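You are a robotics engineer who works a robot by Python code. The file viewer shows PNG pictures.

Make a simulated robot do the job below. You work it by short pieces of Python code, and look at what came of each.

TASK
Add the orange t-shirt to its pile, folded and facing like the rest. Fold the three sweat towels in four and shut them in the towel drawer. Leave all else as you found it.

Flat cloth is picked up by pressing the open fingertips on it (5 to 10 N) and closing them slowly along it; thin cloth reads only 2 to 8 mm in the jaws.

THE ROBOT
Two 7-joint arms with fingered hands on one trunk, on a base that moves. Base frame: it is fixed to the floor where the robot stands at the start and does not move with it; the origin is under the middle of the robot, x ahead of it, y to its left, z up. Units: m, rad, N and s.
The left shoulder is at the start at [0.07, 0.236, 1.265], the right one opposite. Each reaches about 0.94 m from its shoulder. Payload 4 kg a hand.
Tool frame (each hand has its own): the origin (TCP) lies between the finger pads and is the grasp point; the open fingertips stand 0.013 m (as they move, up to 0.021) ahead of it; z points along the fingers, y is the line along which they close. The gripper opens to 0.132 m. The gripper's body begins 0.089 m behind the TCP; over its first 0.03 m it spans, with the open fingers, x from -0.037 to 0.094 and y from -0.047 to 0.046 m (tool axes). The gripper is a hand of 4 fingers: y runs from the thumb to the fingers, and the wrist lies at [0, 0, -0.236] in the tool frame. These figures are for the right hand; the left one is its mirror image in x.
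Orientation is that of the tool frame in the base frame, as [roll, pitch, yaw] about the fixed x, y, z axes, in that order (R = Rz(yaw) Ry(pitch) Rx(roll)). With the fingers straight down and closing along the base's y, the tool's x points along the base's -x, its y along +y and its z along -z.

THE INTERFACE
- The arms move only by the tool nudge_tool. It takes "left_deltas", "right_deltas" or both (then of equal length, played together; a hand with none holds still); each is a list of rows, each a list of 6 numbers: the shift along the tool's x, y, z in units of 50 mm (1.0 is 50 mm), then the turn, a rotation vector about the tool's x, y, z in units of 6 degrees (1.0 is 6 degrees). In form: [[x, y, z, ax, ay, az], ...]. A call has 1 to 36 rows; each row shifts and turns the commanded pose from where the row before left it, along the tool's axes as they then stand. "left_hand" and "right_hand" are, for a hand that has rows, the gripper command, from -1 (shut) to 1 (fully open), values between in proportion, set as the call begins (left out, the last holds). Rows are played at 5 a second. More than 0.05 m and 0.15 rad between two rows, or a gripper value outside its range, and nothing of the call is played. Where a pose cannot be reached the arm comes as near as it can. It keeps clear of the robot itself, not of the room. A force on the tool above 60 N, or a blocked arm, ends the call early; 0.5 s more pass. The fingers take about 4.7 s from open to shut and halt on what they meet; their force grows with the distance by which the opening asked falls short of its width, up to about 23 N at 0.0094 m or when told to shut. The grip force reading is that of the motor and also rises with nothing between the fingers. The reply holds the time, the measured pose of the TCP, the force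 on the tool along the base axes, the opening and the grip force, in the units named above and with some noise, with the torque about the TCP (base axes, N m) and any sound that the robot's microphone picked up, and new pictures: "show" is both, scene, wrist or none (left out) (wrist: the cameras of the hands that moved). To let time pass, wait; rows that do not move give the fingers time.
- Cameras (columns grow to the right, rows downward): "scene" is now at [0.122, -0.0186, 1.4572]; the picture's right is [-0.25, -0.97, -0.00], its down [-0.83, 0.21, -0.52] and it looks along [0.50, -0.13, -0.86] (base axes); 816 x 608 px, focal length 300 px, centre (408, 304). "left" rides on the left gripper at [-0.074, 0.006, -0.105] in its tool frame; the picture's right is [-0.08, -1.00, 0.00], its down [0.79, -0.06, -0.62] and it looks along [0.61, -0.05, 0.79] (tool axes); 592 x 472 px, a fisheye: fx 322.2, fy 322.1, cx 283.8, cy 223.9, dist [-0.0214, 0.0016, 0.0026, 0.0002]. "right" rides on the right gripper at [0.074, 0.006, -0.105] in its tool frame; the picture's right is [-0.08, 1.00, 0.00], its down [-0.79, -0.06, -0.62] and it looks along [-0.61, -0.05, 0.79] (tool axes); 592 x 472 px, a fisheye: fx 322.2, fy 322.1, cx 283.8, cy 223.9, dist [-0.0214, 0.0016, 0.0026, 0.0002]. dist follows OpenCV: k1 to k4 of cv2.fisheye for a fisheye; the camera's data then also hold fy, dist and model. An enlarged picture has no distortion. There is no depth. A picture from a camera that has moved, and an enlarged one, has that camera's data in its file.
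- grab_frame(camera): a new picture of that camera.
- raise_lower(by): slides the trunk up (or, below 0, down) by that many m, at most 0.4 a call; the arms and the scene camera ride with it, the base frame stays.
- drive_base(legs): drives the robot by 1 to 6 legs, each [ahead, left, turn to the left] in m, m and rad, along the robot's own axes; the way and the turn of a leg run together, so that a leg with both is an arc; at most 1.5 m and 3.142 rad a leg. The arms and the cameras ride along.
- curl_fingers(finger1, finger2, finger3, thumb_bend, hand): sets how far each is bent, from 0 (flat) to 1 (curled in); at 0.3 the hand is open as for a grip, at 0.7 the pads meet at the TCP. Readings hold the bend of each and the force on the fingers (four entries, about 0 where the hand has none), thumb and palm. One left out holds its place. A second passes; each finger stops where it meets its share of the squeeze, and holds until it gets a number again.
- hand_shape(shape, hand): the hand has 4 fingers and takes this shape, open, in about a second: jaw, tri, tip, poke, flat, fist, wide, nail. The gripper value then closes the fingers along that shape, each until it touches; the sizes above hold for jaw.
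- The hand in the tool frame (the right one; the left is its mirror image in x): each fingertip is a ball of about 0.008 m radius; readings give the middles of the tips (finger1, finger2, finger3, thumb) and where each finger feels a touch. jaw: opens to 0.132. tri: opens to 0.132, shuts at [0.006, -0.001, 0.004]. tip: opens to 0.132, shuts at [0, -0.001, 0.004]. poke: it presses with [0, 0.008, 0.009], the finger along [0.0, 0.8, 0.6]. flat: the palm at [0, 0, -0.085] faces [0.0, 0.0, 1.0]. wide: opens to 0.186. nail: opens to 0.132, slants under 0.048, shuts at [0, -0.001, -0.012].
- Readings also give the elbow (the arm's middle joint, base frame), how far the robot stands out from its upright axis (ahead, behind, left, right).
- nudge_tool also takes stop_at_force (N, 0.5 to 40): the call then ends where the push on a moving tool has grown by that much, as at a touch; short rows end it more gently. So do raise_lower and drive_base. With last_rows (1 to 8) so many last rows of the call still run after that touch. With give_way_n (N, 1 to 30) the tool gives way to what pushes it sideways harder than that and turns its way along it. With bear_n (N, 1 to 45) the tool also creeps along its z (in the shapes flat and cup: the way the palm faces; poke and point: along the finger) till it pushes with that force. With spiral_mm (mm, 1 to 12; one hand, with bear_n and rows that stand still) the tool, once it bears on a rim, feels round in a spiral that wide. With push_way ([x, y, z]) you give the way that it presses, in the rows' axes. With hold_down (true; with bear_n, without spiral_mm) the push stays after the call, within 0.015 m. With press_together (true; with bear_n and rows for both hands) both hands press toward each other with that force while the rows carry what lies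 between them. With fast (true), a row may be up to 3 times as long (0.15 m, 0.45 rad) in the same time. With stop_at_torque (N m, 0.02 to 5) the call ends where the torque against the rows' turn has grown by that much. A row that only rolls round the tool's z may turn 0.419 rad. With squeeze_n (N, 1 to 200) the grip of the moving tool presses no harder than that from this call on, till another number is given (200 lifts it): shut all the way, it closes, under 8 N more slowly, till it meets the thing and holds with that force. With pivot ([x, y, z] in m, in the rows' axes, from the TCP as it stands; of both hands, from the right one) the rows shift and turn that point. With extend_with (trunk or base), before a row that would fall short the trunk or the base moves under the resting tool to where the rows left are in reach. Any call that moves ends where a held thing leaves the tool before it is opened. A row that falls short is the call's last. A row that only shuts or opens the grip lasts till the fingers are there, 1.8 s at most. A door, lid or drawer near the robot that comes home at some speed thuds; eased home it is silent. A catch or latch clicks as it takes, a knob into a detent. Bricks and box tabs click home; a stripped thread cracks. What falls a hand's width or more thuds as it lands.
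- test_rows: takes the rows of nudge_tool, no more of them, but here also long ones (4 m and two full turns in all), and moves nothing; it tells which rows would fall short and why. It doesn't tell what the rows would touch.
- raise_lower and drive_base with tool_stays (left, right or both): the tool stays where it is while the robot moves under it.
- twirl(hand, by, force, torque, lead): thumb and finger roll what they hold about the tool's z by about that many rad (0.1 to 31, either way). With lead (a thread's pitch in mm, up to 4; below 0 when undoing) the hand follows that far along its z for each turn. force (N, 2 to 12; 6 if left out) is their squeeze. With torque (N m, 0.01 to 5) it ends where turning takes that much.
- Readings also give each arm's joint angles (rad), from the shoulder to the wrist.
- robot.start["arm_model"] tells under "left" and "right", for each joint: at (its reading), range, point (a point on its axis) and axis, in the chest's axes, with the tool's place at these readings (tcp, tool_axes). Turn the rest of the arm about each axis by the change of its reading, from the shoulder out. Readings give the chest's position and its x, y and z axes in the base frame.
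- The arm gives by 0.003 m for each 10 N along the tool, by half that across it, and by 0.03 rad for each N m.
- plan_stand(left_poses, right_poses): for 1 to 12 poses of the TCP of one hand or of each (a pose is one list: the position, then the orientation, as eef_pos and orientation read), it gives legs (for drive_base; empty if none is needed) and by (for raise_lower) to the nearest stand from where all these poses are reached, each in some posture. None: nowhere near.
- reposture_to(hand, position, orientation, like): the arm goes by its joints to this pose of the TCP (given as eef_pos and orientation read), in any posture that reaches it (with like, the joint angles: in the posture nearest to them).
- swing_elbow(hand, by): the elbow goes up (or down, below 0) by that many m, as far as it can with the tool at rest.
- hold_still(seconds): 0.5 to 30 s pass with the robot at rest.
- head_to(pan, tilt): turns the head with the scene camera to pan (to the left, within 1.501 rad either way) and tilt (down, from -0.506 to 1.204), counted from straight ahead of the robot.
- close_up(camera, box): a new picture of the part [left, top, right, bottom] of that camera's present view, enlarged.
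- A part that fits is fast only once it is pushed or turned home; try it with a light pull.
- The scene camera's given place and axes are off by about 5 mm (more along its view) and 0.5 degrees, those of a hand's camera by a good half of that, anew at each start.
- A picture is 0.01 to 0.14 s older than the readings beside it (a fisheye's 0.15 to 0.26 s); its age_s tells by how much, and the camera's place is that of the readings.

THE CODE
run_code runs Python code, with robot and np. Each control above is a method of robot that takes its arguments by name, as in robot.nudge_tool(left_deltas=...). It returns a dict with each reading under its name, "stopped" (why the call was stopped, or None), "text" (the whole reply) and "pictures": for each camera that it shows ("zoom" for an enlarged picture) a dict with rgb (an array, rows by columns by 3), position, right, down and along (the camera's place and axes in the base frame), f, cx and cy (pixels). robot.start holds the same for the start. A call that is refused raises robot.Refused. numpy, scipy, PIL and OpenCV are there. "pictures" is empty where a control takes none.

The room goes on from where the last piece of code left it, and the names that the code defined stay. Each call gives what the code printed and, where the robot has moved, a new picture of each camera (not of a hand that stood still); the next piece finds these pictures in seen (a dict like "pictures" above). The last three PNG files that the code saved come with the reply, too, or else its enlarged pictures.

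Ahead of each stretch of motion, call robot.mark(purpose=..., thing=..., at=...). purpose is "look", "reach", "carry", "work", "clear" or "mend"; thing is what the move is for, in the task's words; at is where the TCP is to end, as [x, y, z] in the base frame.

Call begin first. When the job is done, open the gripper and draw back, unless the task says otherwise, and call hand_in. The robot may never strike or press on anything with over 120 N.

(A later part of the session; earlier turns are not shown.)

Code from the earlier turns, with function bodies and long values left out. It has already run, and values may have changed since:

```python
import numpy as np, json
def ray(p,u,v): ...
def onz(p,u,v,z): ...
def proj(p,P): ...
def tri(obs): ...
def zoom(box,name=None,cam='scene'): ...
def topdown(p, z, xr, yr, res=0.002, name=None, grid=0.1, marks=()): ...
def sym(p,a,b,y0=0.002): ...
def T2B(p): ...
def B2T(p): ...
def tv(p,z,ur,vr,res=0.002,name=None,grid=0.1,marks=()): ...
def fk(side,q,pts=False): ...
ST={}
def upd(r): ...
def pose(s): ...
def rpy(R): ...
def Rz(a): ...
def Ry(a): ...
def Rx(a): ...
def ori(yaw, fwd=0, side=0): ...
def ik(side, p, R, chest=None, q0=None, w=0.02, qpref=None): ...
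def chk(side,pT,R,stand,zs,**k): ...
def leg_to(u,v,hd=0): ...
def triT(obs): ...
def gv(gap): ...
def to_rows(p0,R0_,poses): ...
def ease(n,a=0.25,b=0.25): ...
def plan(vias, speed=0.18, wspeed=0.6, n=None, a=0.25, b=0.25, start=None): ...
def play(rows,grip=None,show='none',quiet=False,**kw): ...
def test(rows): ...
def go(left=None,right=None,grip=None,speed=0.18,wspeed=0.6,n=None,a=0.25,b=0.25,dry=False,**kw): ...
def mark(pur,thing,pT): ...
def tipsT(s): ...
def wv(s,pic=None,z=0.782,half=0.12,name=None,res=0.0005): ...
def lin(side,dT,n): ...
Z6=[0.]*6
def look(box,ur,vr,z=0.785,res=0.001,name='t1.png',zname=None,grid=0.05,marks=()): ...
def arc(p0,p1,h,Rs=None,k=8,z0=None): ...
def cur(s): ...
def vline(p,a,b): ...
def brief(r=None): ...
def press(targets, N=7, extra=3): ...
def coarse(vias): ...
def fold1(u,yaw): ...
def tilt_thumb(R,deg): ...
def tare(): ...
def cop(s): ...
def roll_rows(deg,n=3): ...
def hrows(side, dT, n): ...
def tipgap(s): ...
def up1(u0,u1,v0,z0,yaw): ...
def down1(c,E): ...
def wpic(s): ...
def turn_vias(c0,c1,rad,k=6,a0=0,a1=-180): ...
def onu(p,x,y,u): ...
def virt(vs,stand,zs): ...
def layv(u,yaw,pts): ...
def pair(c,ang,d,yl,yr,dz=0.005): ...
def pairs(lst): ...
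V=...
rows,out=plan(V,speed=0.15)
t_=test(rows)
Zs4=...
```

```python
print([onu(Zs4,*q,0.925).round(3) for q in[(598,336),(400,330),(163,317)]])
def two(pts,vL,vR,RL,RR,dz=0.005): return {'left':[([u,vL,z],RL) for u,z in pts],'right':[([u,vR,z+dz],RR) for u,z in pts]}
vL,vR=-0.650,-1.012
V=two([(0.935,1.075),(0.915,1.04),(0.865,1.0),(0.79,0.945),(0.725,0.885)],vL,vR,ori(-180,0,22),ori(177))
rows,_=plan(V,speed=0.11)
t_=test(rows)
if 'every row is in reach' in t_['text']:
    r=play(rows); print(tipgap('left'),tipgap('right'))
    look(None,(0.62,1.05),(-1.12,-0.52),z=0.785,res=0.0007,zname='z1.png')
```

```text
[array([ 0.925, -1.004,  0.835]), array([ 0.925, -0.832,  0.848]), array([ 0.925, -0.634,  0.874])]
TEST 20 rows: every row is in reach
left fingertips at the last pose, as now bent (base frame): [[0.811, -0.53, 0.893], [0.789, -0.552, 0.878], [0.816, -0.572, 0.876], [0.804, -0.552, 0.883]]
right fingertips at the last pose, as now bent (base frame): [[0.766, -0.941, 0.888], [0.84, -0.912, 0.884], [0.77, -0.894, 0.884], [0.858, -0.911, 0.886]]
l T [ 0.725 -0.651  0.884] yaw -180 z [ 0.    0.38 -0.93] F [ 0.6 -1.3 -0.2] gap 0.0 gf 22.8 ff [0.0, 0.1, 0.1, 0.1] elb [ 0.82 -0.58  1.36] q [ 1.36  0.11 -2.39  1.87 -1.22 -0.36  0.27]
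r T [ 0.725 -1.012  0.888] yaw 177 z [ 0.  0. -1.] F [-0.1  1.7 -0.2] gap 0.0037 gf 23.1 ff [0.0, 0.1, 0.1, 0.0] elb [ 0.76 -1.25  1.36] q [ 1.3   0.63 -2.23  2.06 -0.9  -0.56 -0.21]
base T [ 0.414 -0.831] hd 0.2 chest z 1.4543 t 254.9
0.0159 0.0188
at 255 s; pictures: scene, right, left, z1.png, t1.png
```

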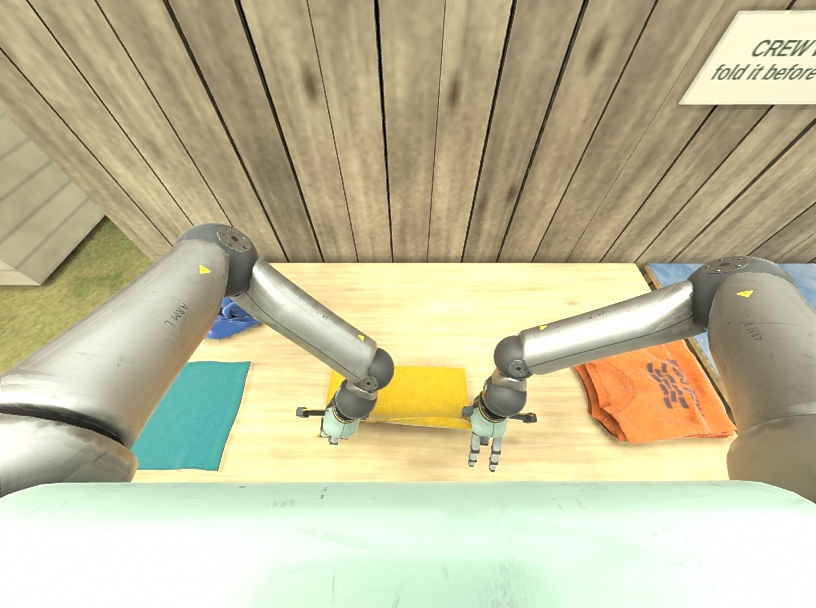

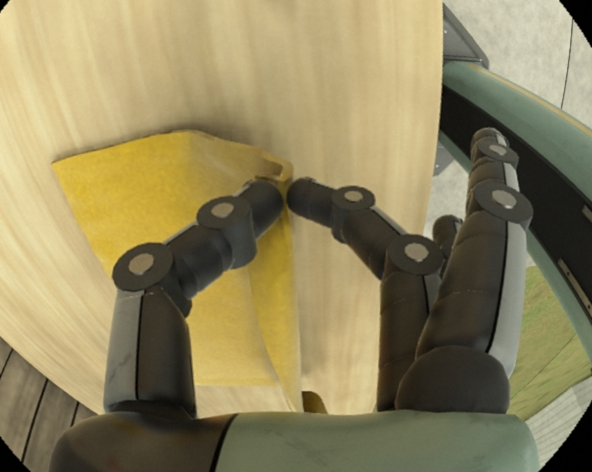

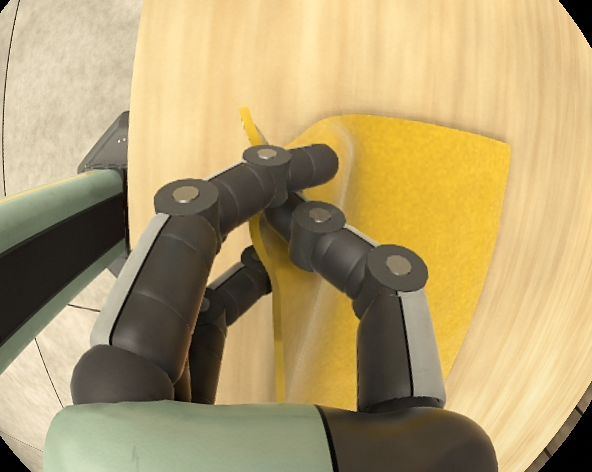

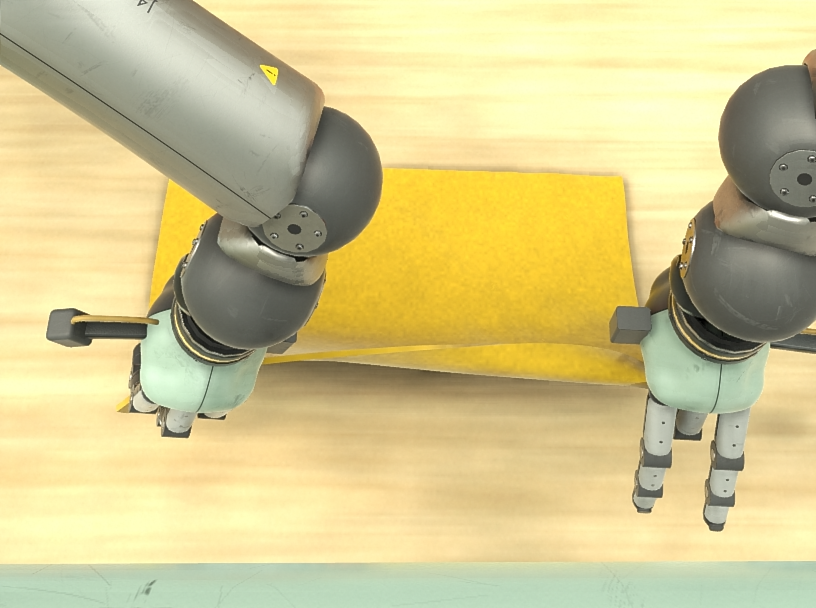

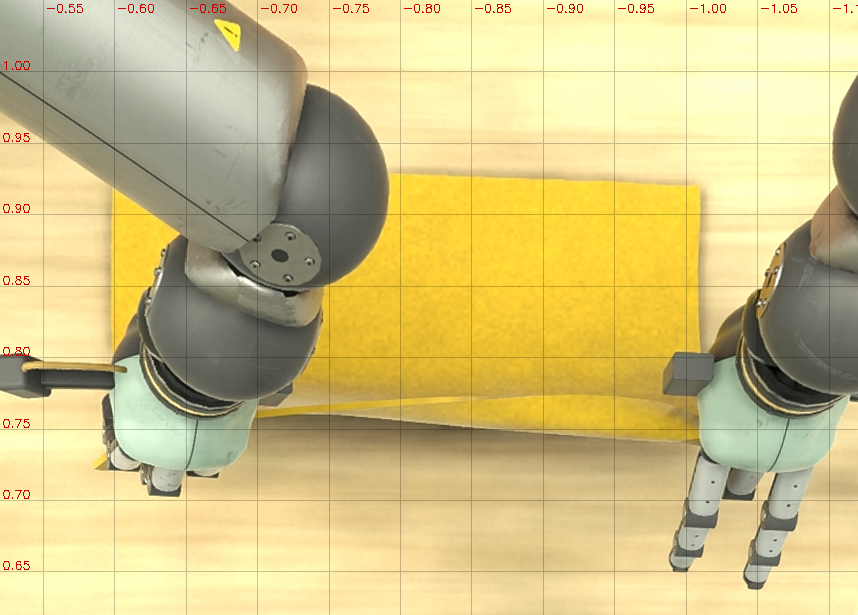

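```python
cl=B2T(onz(seen['left'],511,144,0.783)); cr=B2T(onz(seen['right'],52,163,0.789)); print(cl.round(3),cr.round(3))
uLe=cl[0]-0.024; uRe=cr[0]-0.038
V={'left':[([0.765,vL,0.905],ori(-180,0,20)),([0.83,vL,0.89],ori(-180,-5,16)),([0.88,vL,0.85],ori(-180,-12,12)),([uLe,vL,0.818],ori(-180,-15,8))],
   'right':[([0.762,vR,0.90],None),([0.82,vR,0.885],None),([0.865,vR,0.85],None),([uRe,vR,0.816],None)]}
rows,_=plan(V,speed=0.1)
t_=test(rows)
if 'every row is in reach' in t_['text']:
    r=play(rows); print(tipgap('left'),tipgap('right'))
    look(None,(0.62,1.05),(-1.12,-0.52),z=0.788,res=0.0007)
    wv('left',wpic('left'),z=0.785,half=0.08);wv('right',wpic('right'),z=0.791,half=0.08)
```

```text
[ 0.924 -0.6    0.783] [ 0.925 -1.018  0.789]
TEST 14 rows: every row is in reach
left fingertips at the last pose, as now bent (base frame): [[0.984, -0.505, 0.818], [0.961, -0.531, 0.814], [0.99, -0.55, 0.811], [0.977, -0.529, 0.815]]
right fingertips at the last pose, as now bent (base frame): [[0.927, -0.919, 0.816], [1.001, -0.89, 0.811], [0.932, -0.873, 0.812], [1.019, -0.889, 0.813]]
l T [ 0.901 -0.651  0.818] yaw -178 z [-0.26  0.13 -0.96] F [ 0.  -1.3  0.1] gap 0.0 gf 23.4 ff [0.0, 0.1, 0.0, 0.0] elb [ 0.8  -0.57  1.31] q [ 1.2   0.14 -2.2   0.89 -1.08  0.21 -0.69]
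r T [ 0.888 -1.012  0.817] yaw 177 z [ 0. -0. -1.] F [0.1 1.6 0.7] gap 0.0037 gf 22.8 ff [0.0, 0.0, 0.1, 0.0] elb [ 0.79 -1.19  1.33] q [ 1.24  0.43 -2.17  1.4  -0.8  -0.19 -0.53]
base T [ 0.414 -0.831] hd 0.2 chest z 1.4534 t 258.4
0.0159 0.0188
at 258 s; pictures: scene, right, left, t1.png, left_td.png, right_td.png
```

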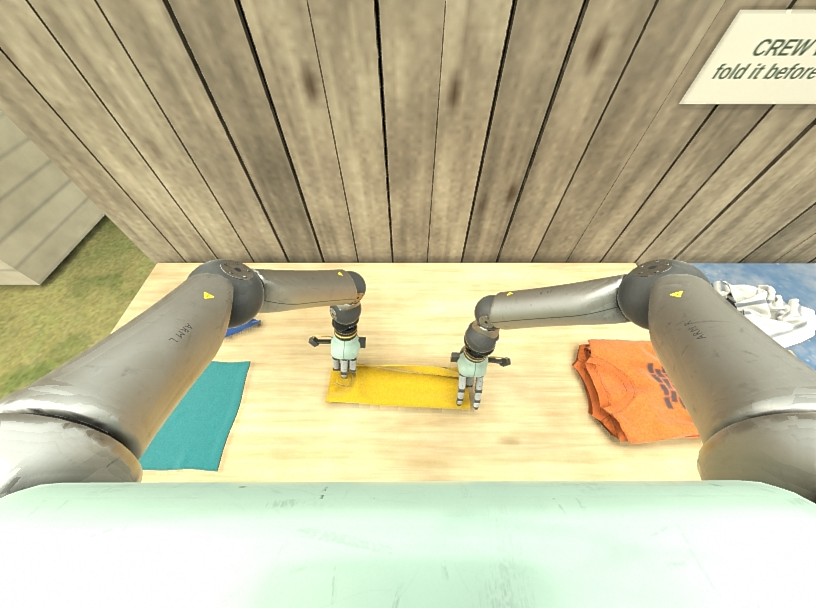

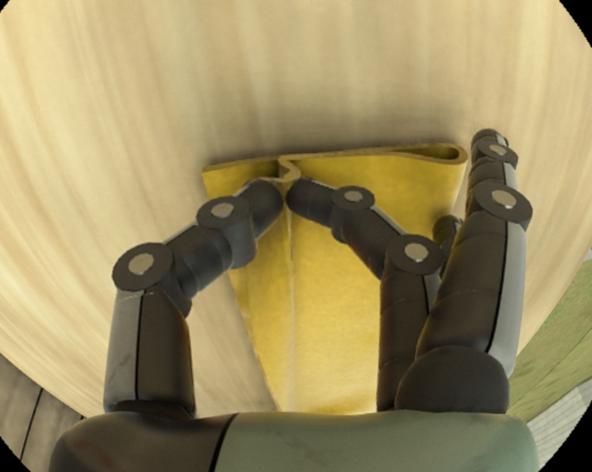

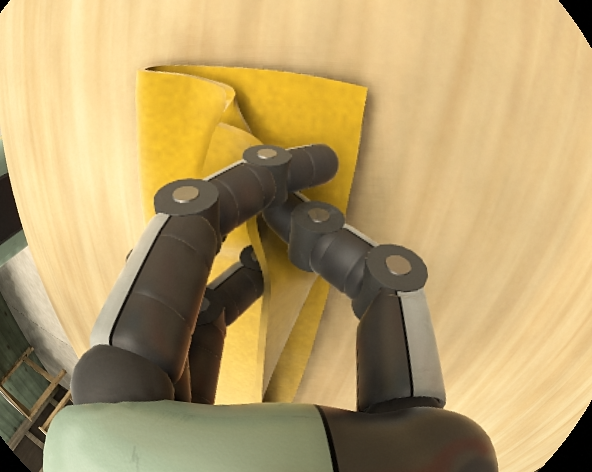

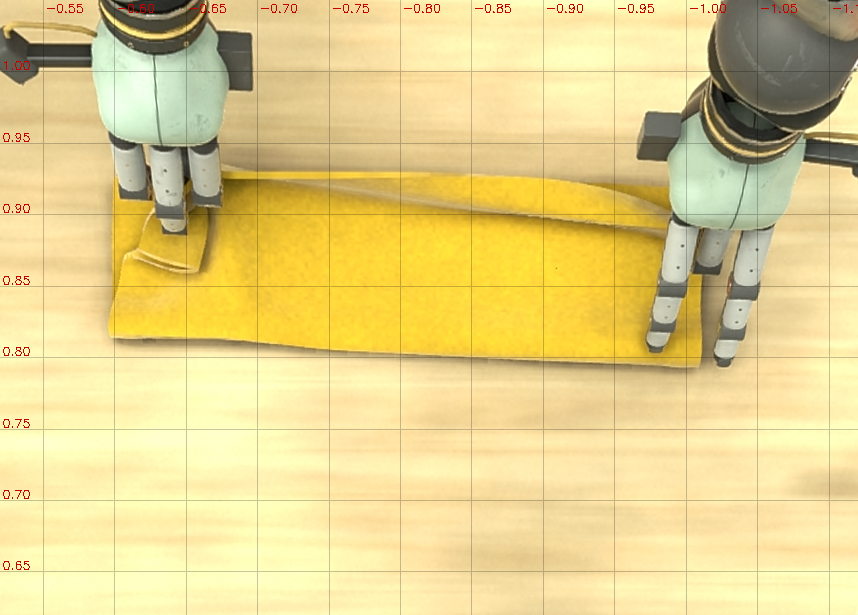

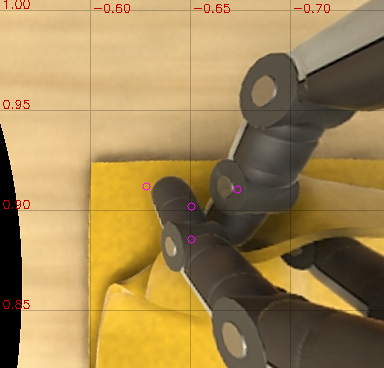

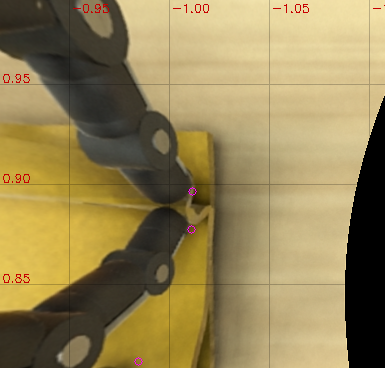

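```python
mark('clear','yellow sweat towel',[0.92,-0.60,0.92])
r=play({'left':lin('left',[0.012,0.004,0.002],8),'right':lin('right',[0.008,0,0.001],8)},grip={'left':0.05,'right':0.05},quiet=True)
V={'left':[([0.935,-0.635,0.845],None),([0.94,-0.56,0.92],ori(-165))],'right':[([0.90,-1.014,0.85],None),([0.90,-1.08,0.93],ori(165))]}
r=go(**V,speed=0.14)
look(None,(0.70,1.05),(-1.12,-0.52),z=0.79,res=0.0007,zname='z1.png');
```

```text
l T [ 0.94  -0.559  0.921] yaw -165 z [-0.  0. -1.] F [ 0.5 -0.3  0.1] gap 0.0495 gf 0.0 ff [0.1, 0.0, 0.1, 0.1] elb [ 0.76 -0.4   1.38] q [ 1.37  0.7  -1.98  1.48 -1.03 -0.11 -0.52]
r T [ 0.9   -1.081  0.929] yaw 165 z [-0.    0.01 -1.  ] F [0.4 0.6 0. ] gap 0.0502 gf 0.1 ff [0.1, 0.0, 0.0, 0.0] elb [ 0.76 -1.27  1.41] q [ 1.46  0.7  -2.1   1.68 -0.96 -0.14 -0.36]
base T [ 0.414 -0.831] hd 0.2 chest z 1.4535 t 262.3
at 262 s; pictures: scene, right, left, z1.png, t1.png
```

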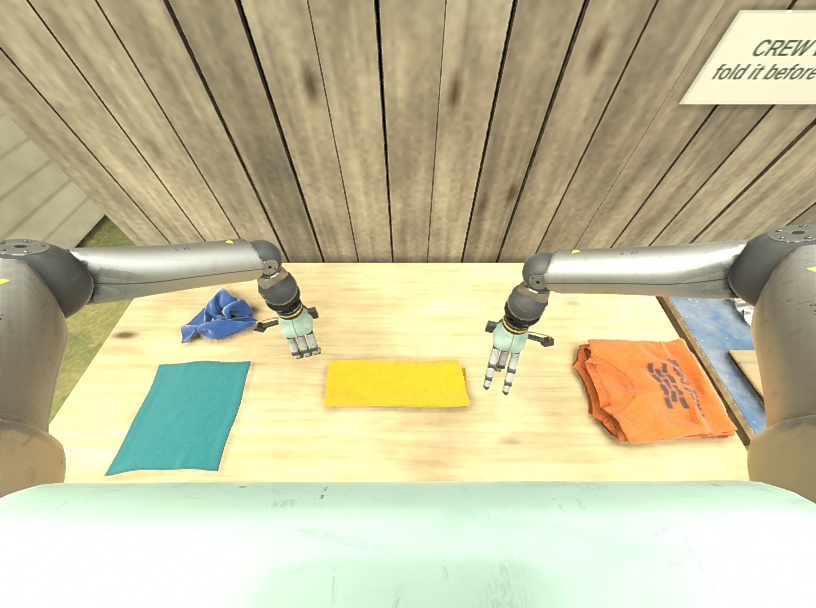

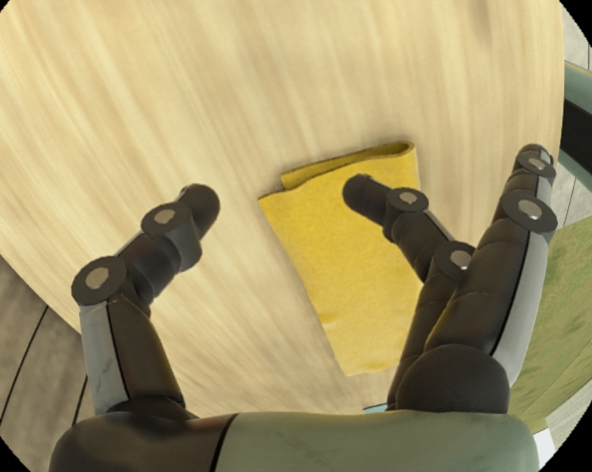

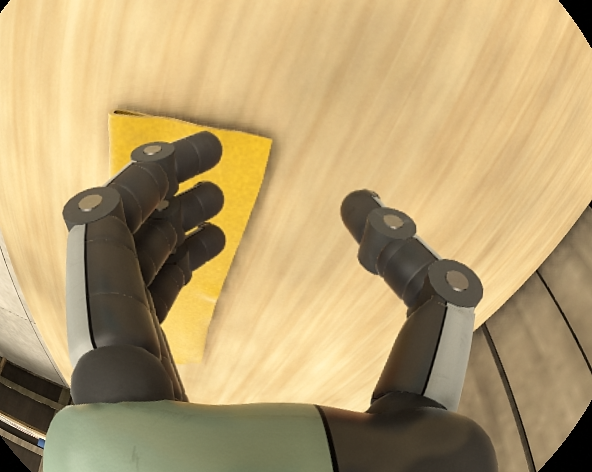

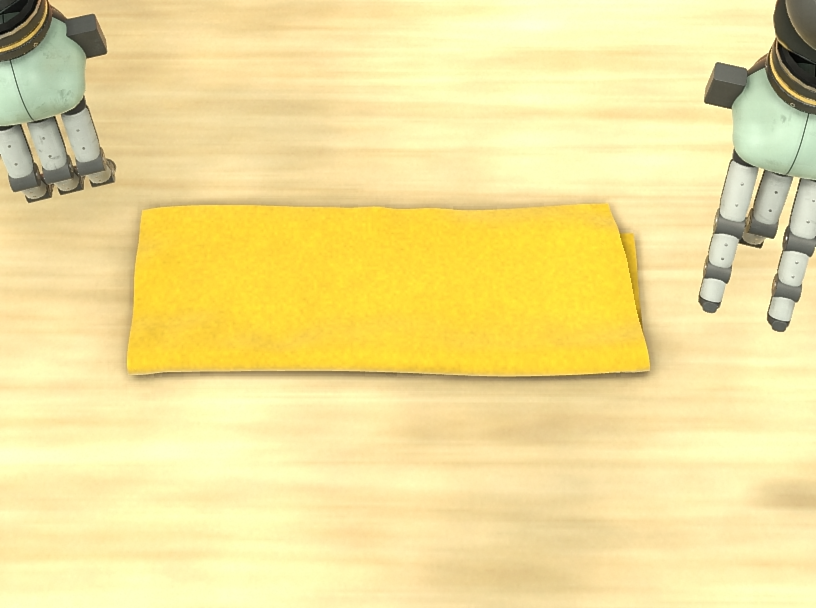

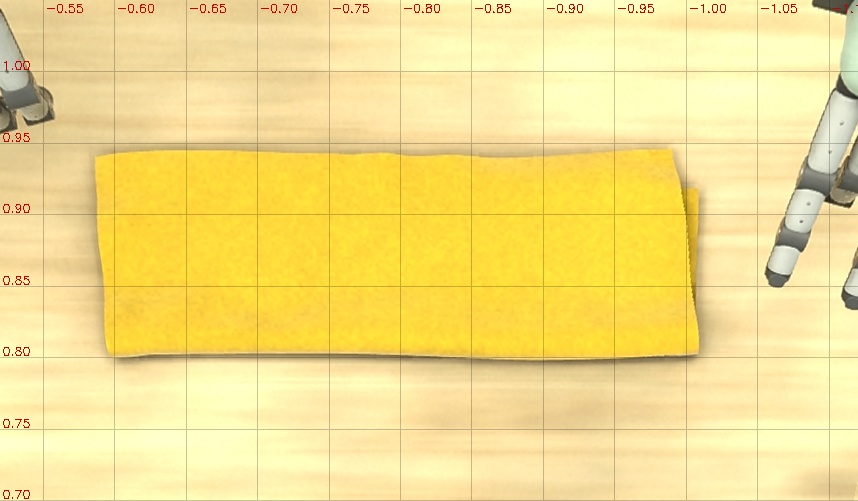

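```python
mark('reach','yellow sweat towel',[0.866,-0.957,0.80])
V={'left':[([0.91,-0.75,0.90],ori(-128)),([0.875,-0.91,0.865],ori(-98)),([0.866,-0.957,0.825],tilt_thumb(ori(-90),0.8))],
   'right':[([0.86,-1.12,0.96],ori(150)),([0.82,-1.16,0.98],ori(130)),([0.80,-1.17,0.985],ori(120))]}
rows,_=plan(V,wspeed=0.7,speed=0.2)
t_=test(rows)
if 'every row is in reach' in t_['text']:
    r=play(rows); wv('left',wpic('left'),z=0.788,half=0.09)
```

```text
TEST 14 rows: every row is in reach
left fingertips at the last pose, as now bent (base frame): [[0.964, -0.874, 0.821], [0.987, -0.871, 0.821], [1.01, -0.868, 0.821], [0.978, -0.805, 0.82]]
right fingertips at the last pose, as now bent (base frame): [[0.863, -0.989, 0.998], [0.924, -1.031, 0.981], [0.901, -0.963, 0.997], [0.965, -1.085, 0.982]]
l T [ 0.867 -0.958  0.826] yaw -90 z [ 0.   -0.02 -1.  ] F [ 0.7 -0.4  0.1] gap 0.0495 gf 0.0 ff [0.0, 0.0, 0.0, 0.1] elb [ 0.75 -0.72  1.26] q [ 0.96 -0.27 -1.73  0.7  -1.1  -0.38  0.92]
r T [ 0.8   -1.171  0.986] yaw 120 z [-0.  0. -1.] F [0.3 0.5 0. ] gap 0.0502 gf 0.0 ff [0.0, 0.0, 0.1, 0.0] elb [ 0.65 -1.37  1.43] q [ 1.54  1.14 -2.08  2.07 -1.09 -0.27  0.35]
base T [ 0.414 -0.831] hd 0.2 chest z 1.4528 t 265.6
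at 266 s; pictures: scene, right, left, left_td.png
```

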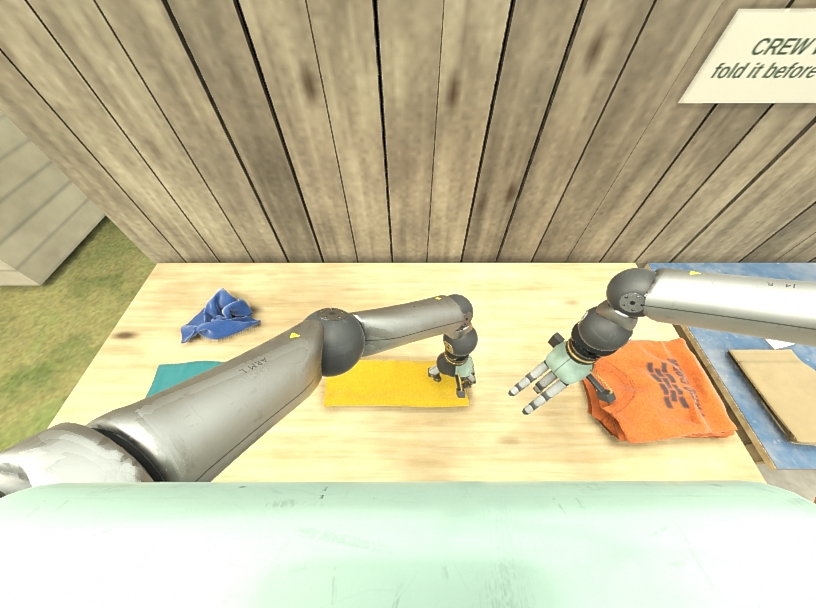

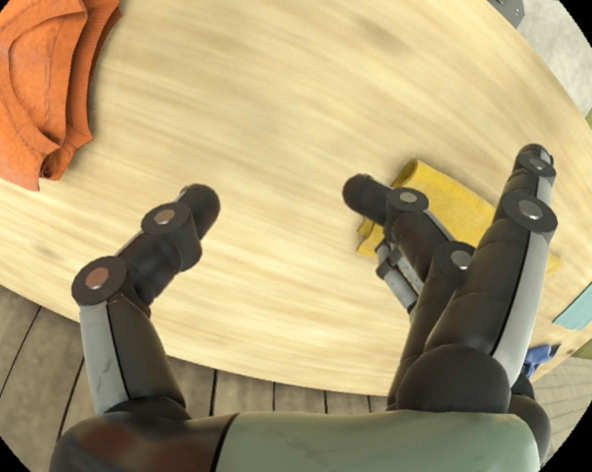

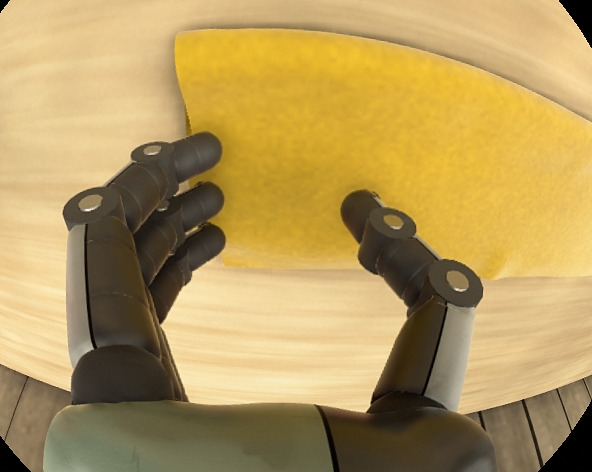

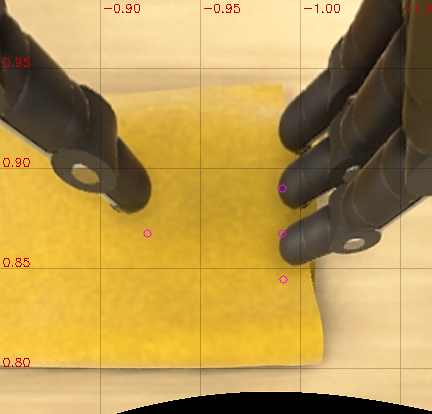

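```python
def pinch(targets,N=8,shift=None,gap=0.0):
    tare(); press(targets,N=N)
    for k in range(2):
        c={s:cop(s) for s in targets}; hs={s:ST[s+'_finger_gap']/2+0.008 for s in targets}
        print('cop',{s:np.round(c[s],3) for s in c})
        e={s:c[s][1]/hs[s] for s in c}
        if max(abs(x) for x in e.values())<0.5: break
        play({s:roll_rows(float(np.clip(e[s],-1,1))*1.7*(abs(e[s])>0.25),2)+[Z6]*2 for s in targets},bear_n=N,quiet=True)
    n=int(np.ceil(max(ST[s+'_finger_gap'] for s in targets)/0.028*5))
    r=play({s:lin(s,(shift or {}).get(s,[0,0,0]),n)+[Z6]*5 for s in targets},grip={s:gap for s in targets},bear_n=N)
    print({s:tipgap(s) for s in targets}); return r
pinch({'left':[0.874,-0.958,0.805]},shift={'left':[0,0.012,0]})
zoom([140,60,440,330],'z1.png','left');
```

```text
| left hand out of reach, approached as far as the arm can: row 1 (row 1: the arm would meet the robot's body; short by 0.0 m and 0.0 rad)
l T [ 0.872 -0.958  0.8  ] yaw -90 z [ 0.   -0.02 -1.  ] F [ 0.2 -0.5  1.3] gap 0.0495 gf 0.0 ff [0.1, 0.0, 0.0, 0.1] elb [ 0.71 -0.72  1.22] q [ 0.74 -0.28 -1.19  0.56 -0.95 -0.83  0.37]
r T [ 0.8   -1.17   0.986] yaw 120 z [-0.  0. -1.] F [0.1 0.4 0.2] gap 0.0502 gf 0.1 ff [0.0, 0.1, 0.0, 0.0] elb [ 0.65 -1.37  1.43] q [ 1.54  1.14 -2.08  2.07 -1.09 -0.27  0.35]
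base T [ 0.414 -0.831] hd 0.2 chest z 1.4536 t 270.9
cop {'left': array([ 0.022, -0.008,  1.198])}
l T [ 0.872 -0.948  0.798] yaw -90 z [ 0.   -0.02 -1.  ] F [ 0.5 -1.9  6.8] gap 0.0044 gf 23.3 ff [0.0, 0.0, 0.0, 0.0] elb [ 0.71 -0.71  1.21] q [ 0.72 -0.24 -1.2   0.61 -0.96 -0.83  0.39]
r T [ 0.8   -1.171  0.986] yaw 120 z [-0.  0. -1.] F [0.1 0.4 0. ] gap 0.0502 gf 0.1 ff [0.1, 0.1, 0.1, 0.0] elb [ 0.65 -1.37  1.43] q [ 1.54  1.14 -2.08  2.07 -1.09 -0.26  0.35]
base T [ 0.414 -0.831] hd 0.2 chest z 1.4534 t 274.2
{'left': 0.0227}
at 274 s; pictures: scene, left, z1.png
```

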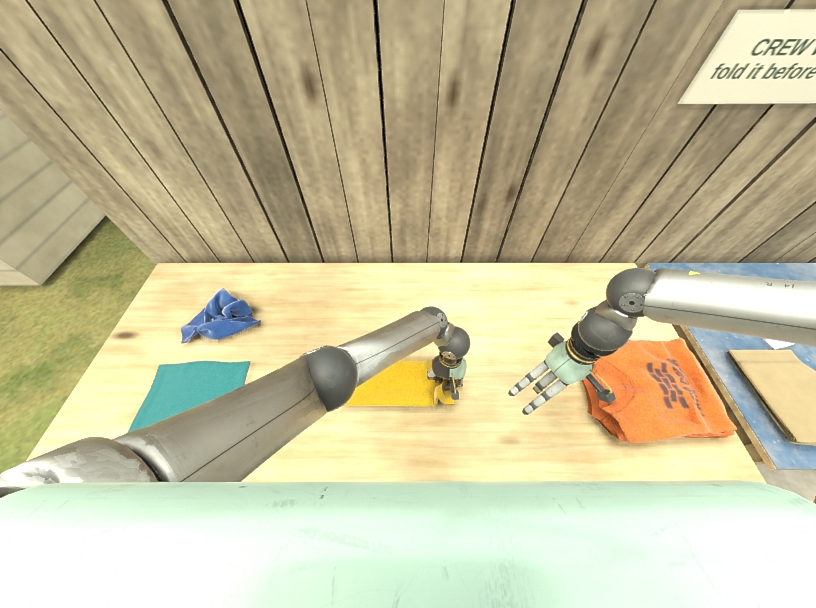

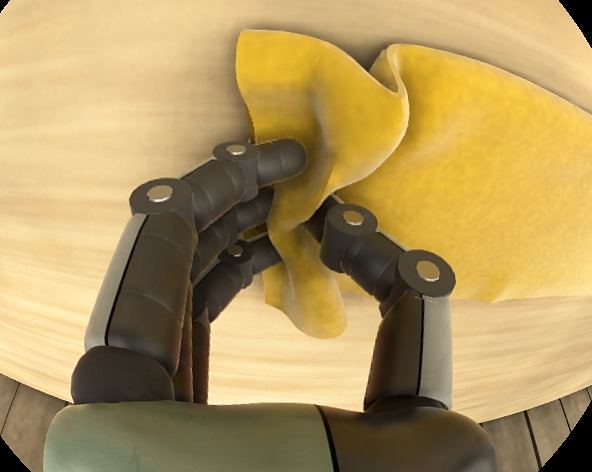

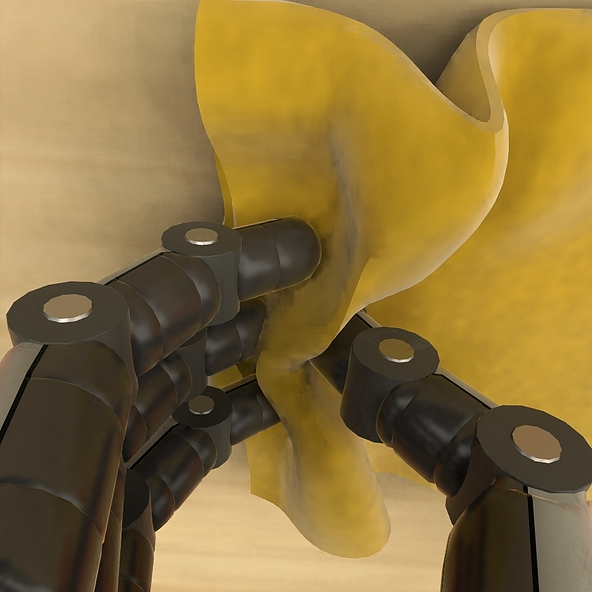

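```python
mark('work','yellow sweat towel',[0.872,-0.665,0.822])
r=go(left=[([0.872,-0.938,0.845],ori(-90)),([0.872,-0.905,0.895],None),([0.872,-0.865,0.925],None)],speed=0.11)
print(tipgap('left'))
zoom([330,160,580,330],'z1.png','right'); zoom([380,340,500,430],'z2.png');
```

```text
l T [ 0.871 -0.864  0.923] yaw -90 z [ 0. -0. -1.] F [ 0.5 -0.5 -0.4] gap 0.0029 gf 22.7 ff [0.0, 0.0, 0.1, 0.0] elb [ 0.78 -0.6   1.27] q [ 1.    0.09 -1.45  1.31 -1.46 -0.56  1.15]
r T [ 0.8   -1.17   0.986] yaw 120 z [-0.  0. -1.] F [-0.1  0.4  0. ] gap 0.0502 gf 0.1 ff [0.0, 0.1, 0.1, 0.0] elb [ 0.65 -1.37  1.43] q [ 1.54  1.14 -2.08  2.07 -1.09 -0.27  0.35]
base T [ 0.414 -0.831] hd 0.2 chest z 1.4534 t 276.9
0.0235
at 277 s; pictures: scene, left, z1.png, z2.png
```

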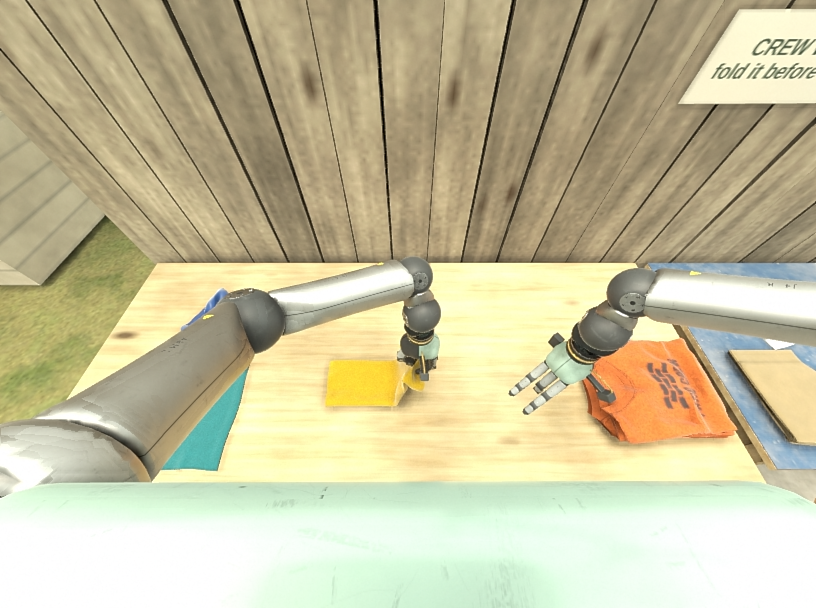

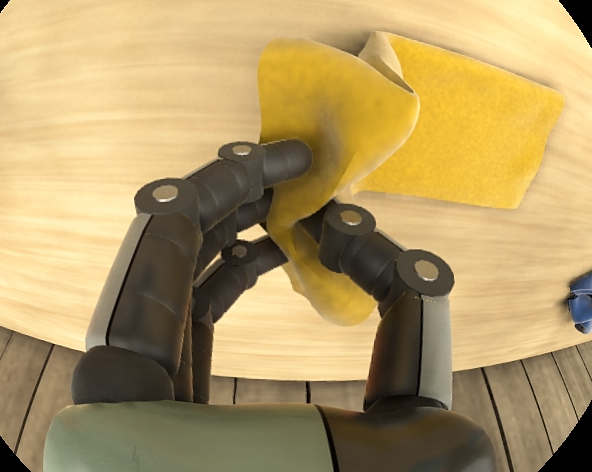

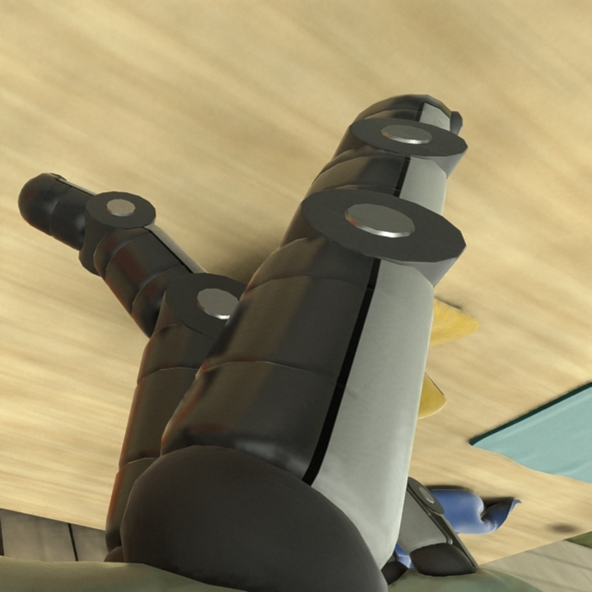

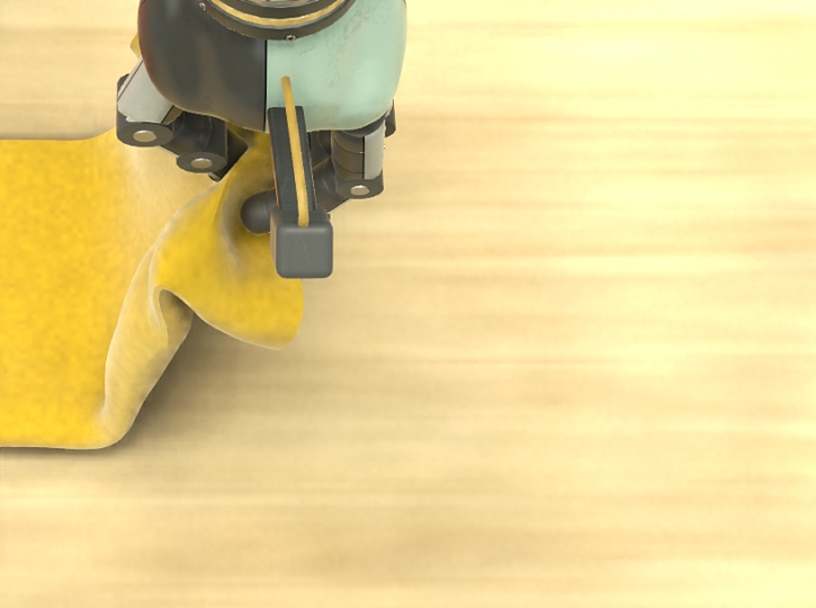

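```python
r=go(left=[([0.872,-0.80,0.93],ori(-90,0,-6)),([0.872,-0.73,0.90],ori(-90,0,-15)),([0.872,-0.685,0.86],ori(-90,0,-22)),([0.872,-0.668,0.83],ori(-90,0,-25))],speed=0.11)
print(tipgap('left'))
look(None,(0.72,1.02),(-0.92,-0.5),z=0.795,res=0.0006,zname='z1.png');
```

```text
l T [ 0.872 -0.667  0.83 ] yaw -90 z [-0.   -0.41 -0.91] F [ 0.4 -0.5  0.2] gap 0.0022 gf 23.2 ff [0.0, 0.0, 0.1, 0.0] elb [ 0.69 -0.38  1.27] q [ 0.83  0.75 -1.54  1.43 -0.78 -0.06  0.47]
r T [ 0.8   -1.169  0.986] yaw 120 z [-0.  0. -1.] F [-0.   0.7  0.3] gap 0.0502 gf 0.1 ff [0.0, 0.1, 0.1, 0.0] elb [ 0.65 -1.37  1.43] q [ 1.54  1.14 -2.08  2.07 -1.09 -0.26  0.34]
base T [ 0.414 -0.831] hd 0.2 chest z 1.4531 t 280.5
0.0233
at 281 s; pictures: scene, left, z1.png, t1.png
```

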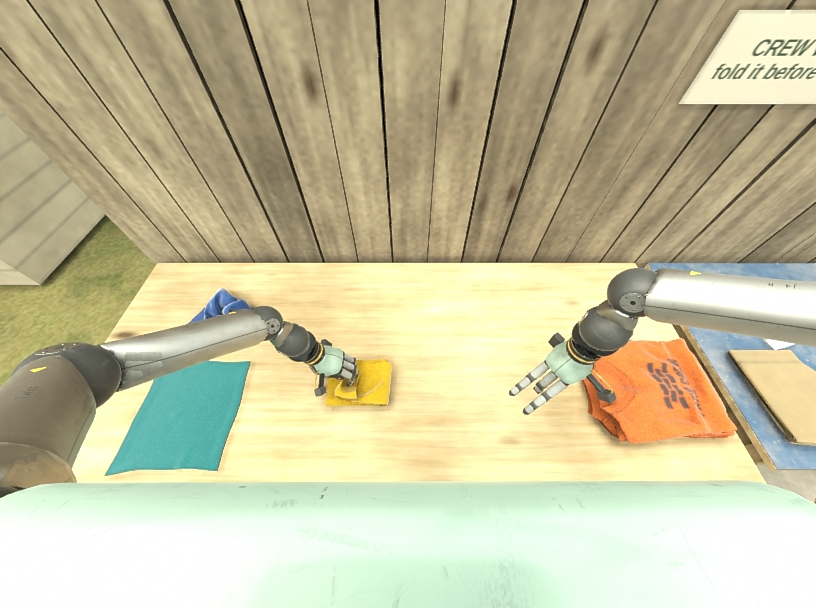

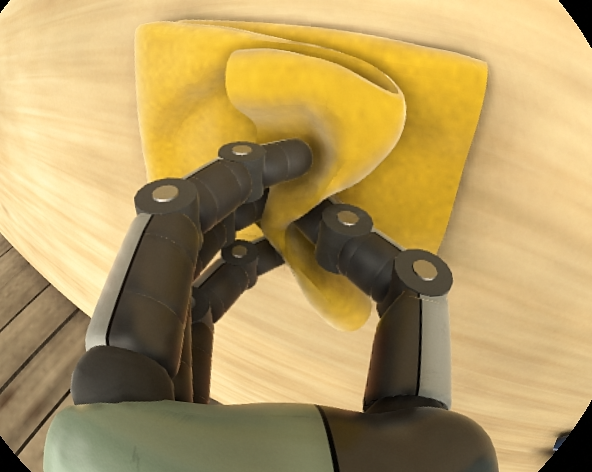

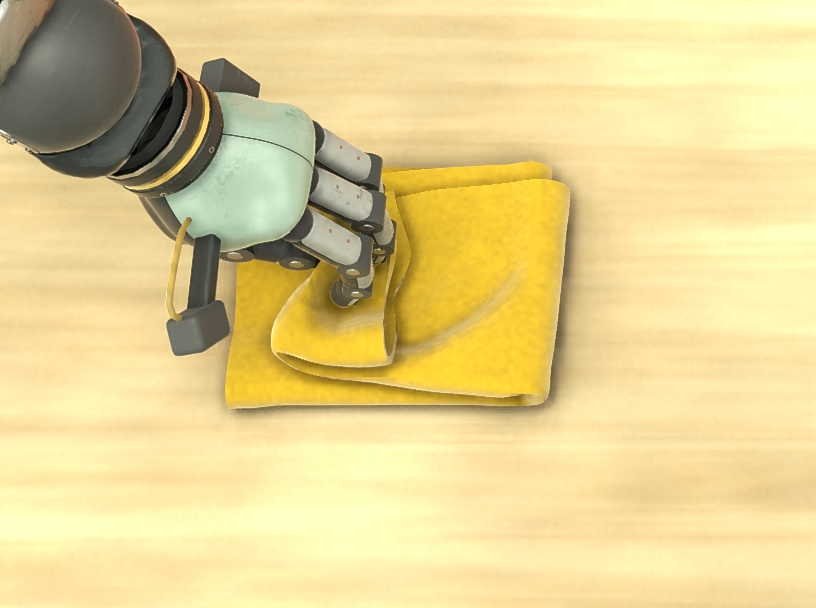

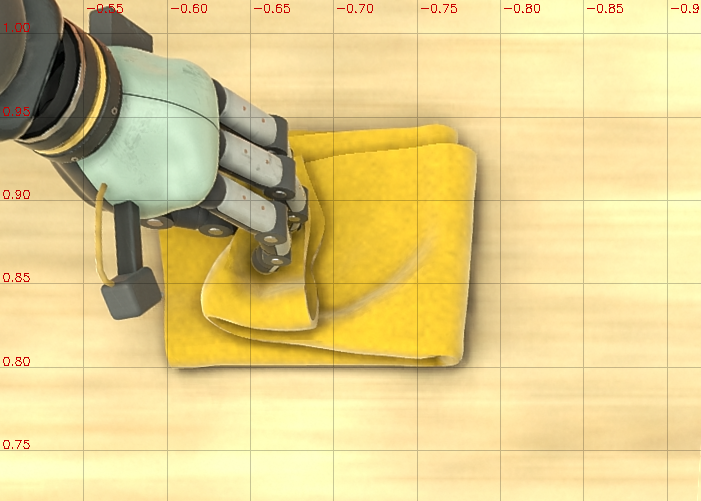

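```python
r=go(left=[([0.873,-0.69,0.842],ori(-90,0,-30)),([0.874,-0.702,0.836],ori(-90,0,-36))],speed=0.06)
look(None,(0.72,1.02),(-0.92,-0.5),z=0.795,res=0.0006,zname='z1.png');
```

```text
l T [ 0.874 -0.703  0.836] yaw -90 z [ 0.   -0.59 -0.81] F [0.3 0.2 0.2] gap 0.0024 gf 23.1 ff [0.1, 0.0, 0.0, 0.1] elb [ 0.68 -0.39  1.26] q [ 0.77  0.74 -1.49  1.37 -0.68  0.13  0.41]
r T [ 0.8   -1.169  0.986] yaw 120 z [ 0. -0. -1.] F [-0.   0.6  0. ] gap 0.0502 gf 0.1 ff [0.0, 0.0, 0.1, 0.0] elb [ 0.65 -1.37  1.43] q [ 1.54  1.14 -2.08  2.07 -1.09 -0.26  0.34]
base T [ 0.414 -0.831] hd 0.2 chest z 1.4531 t 281.9
at 283 s; pictures: scene, left, z1.png, t1.png
```

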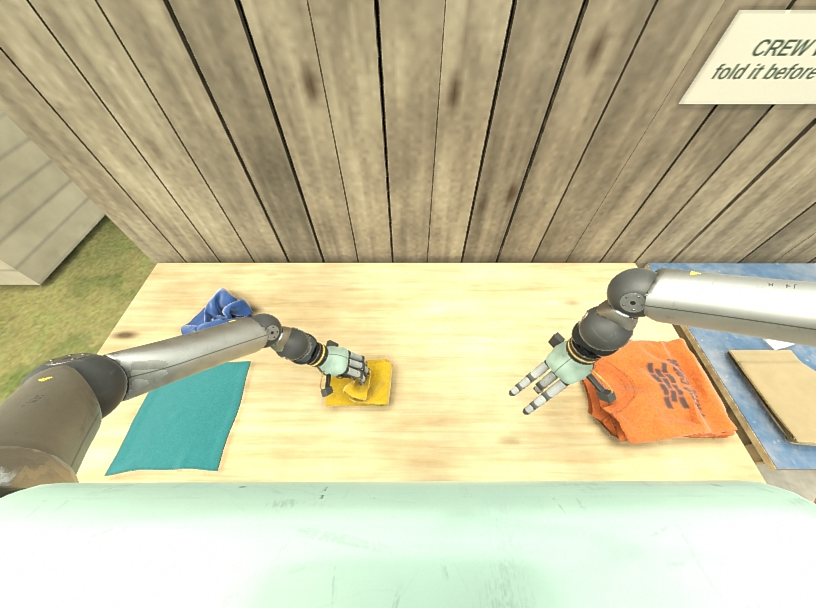

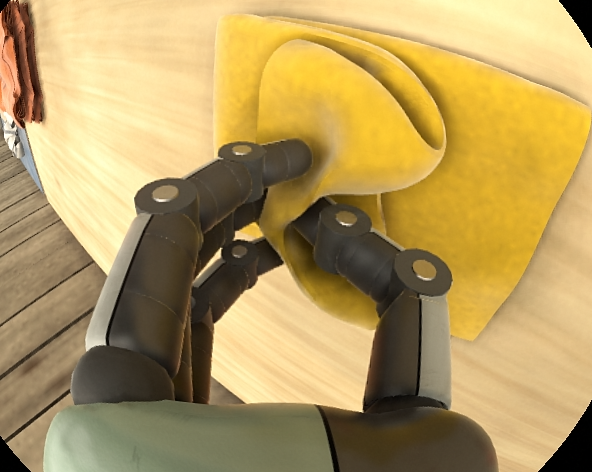

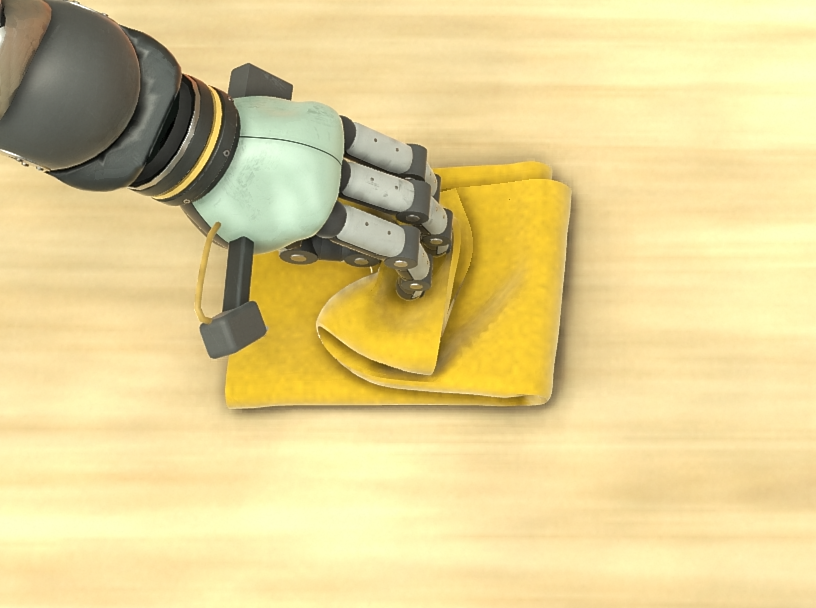

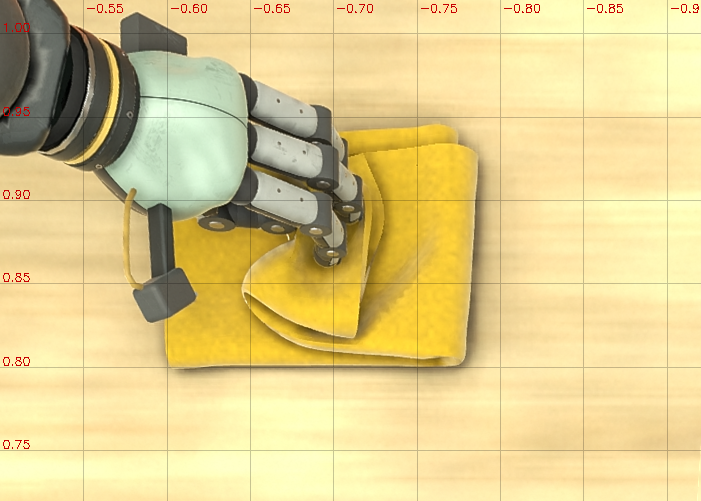

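```python
mark('mend','yellow sweat towel',[0.874,-0.70,0.835])
r=go(left=[([0.874,-0.72,0.895],ori(-90,0,-25)),([0.874,-0.79,0.935],ori(-90,0,-12)),([0.874,-0.865,0.905],ori(-90,0,-3)),([0.874,-0.885,0.88],None),([0.874,-0.82,0.912],ori(-90,0,-12)),([0.874,-0.75,0.89],ori(-90,0,-27)),([0.874,-0.706,0.84],ori(-90,0,-36))],speed=0.14)
look(None,(0.72,1.02),(-0.92,-0.5),z=0.795,res=0.0006,zname='z1.png');
```

```text
l T [ 0.874 -0.706  0.84 ] yaw -90 z [-0.   -0.58 -0.81] F [ 0.4 -0.3 -0.1] gap 0.0009 gf 22.9 ff [0.1, 0.1, 0.0, 0.1] elb [ 0.68 -0.39  1.26] q [ 0.8   0.74 -1.52  1.39 -0.67  0.12  0.44]
r T [ 0.8   -1.17   0.986] yaw 120 z [-0.  0. -1.] F [-0.1  0.5  0.1] gap 0.0502 gf 0.0 ff [0.0, 0.1, 0.0, 0.1] elb [ 0.65 -1.37  1.43] q [ 1.54  1.14 -2.08  2.07 -1.09 -0.26  0.34]
base T [ 0.414 -0.831] hd 0.2 chest z 1.4531 t 288.0
at 288 s; pictures: scene, left, z1.png, t1.png
```

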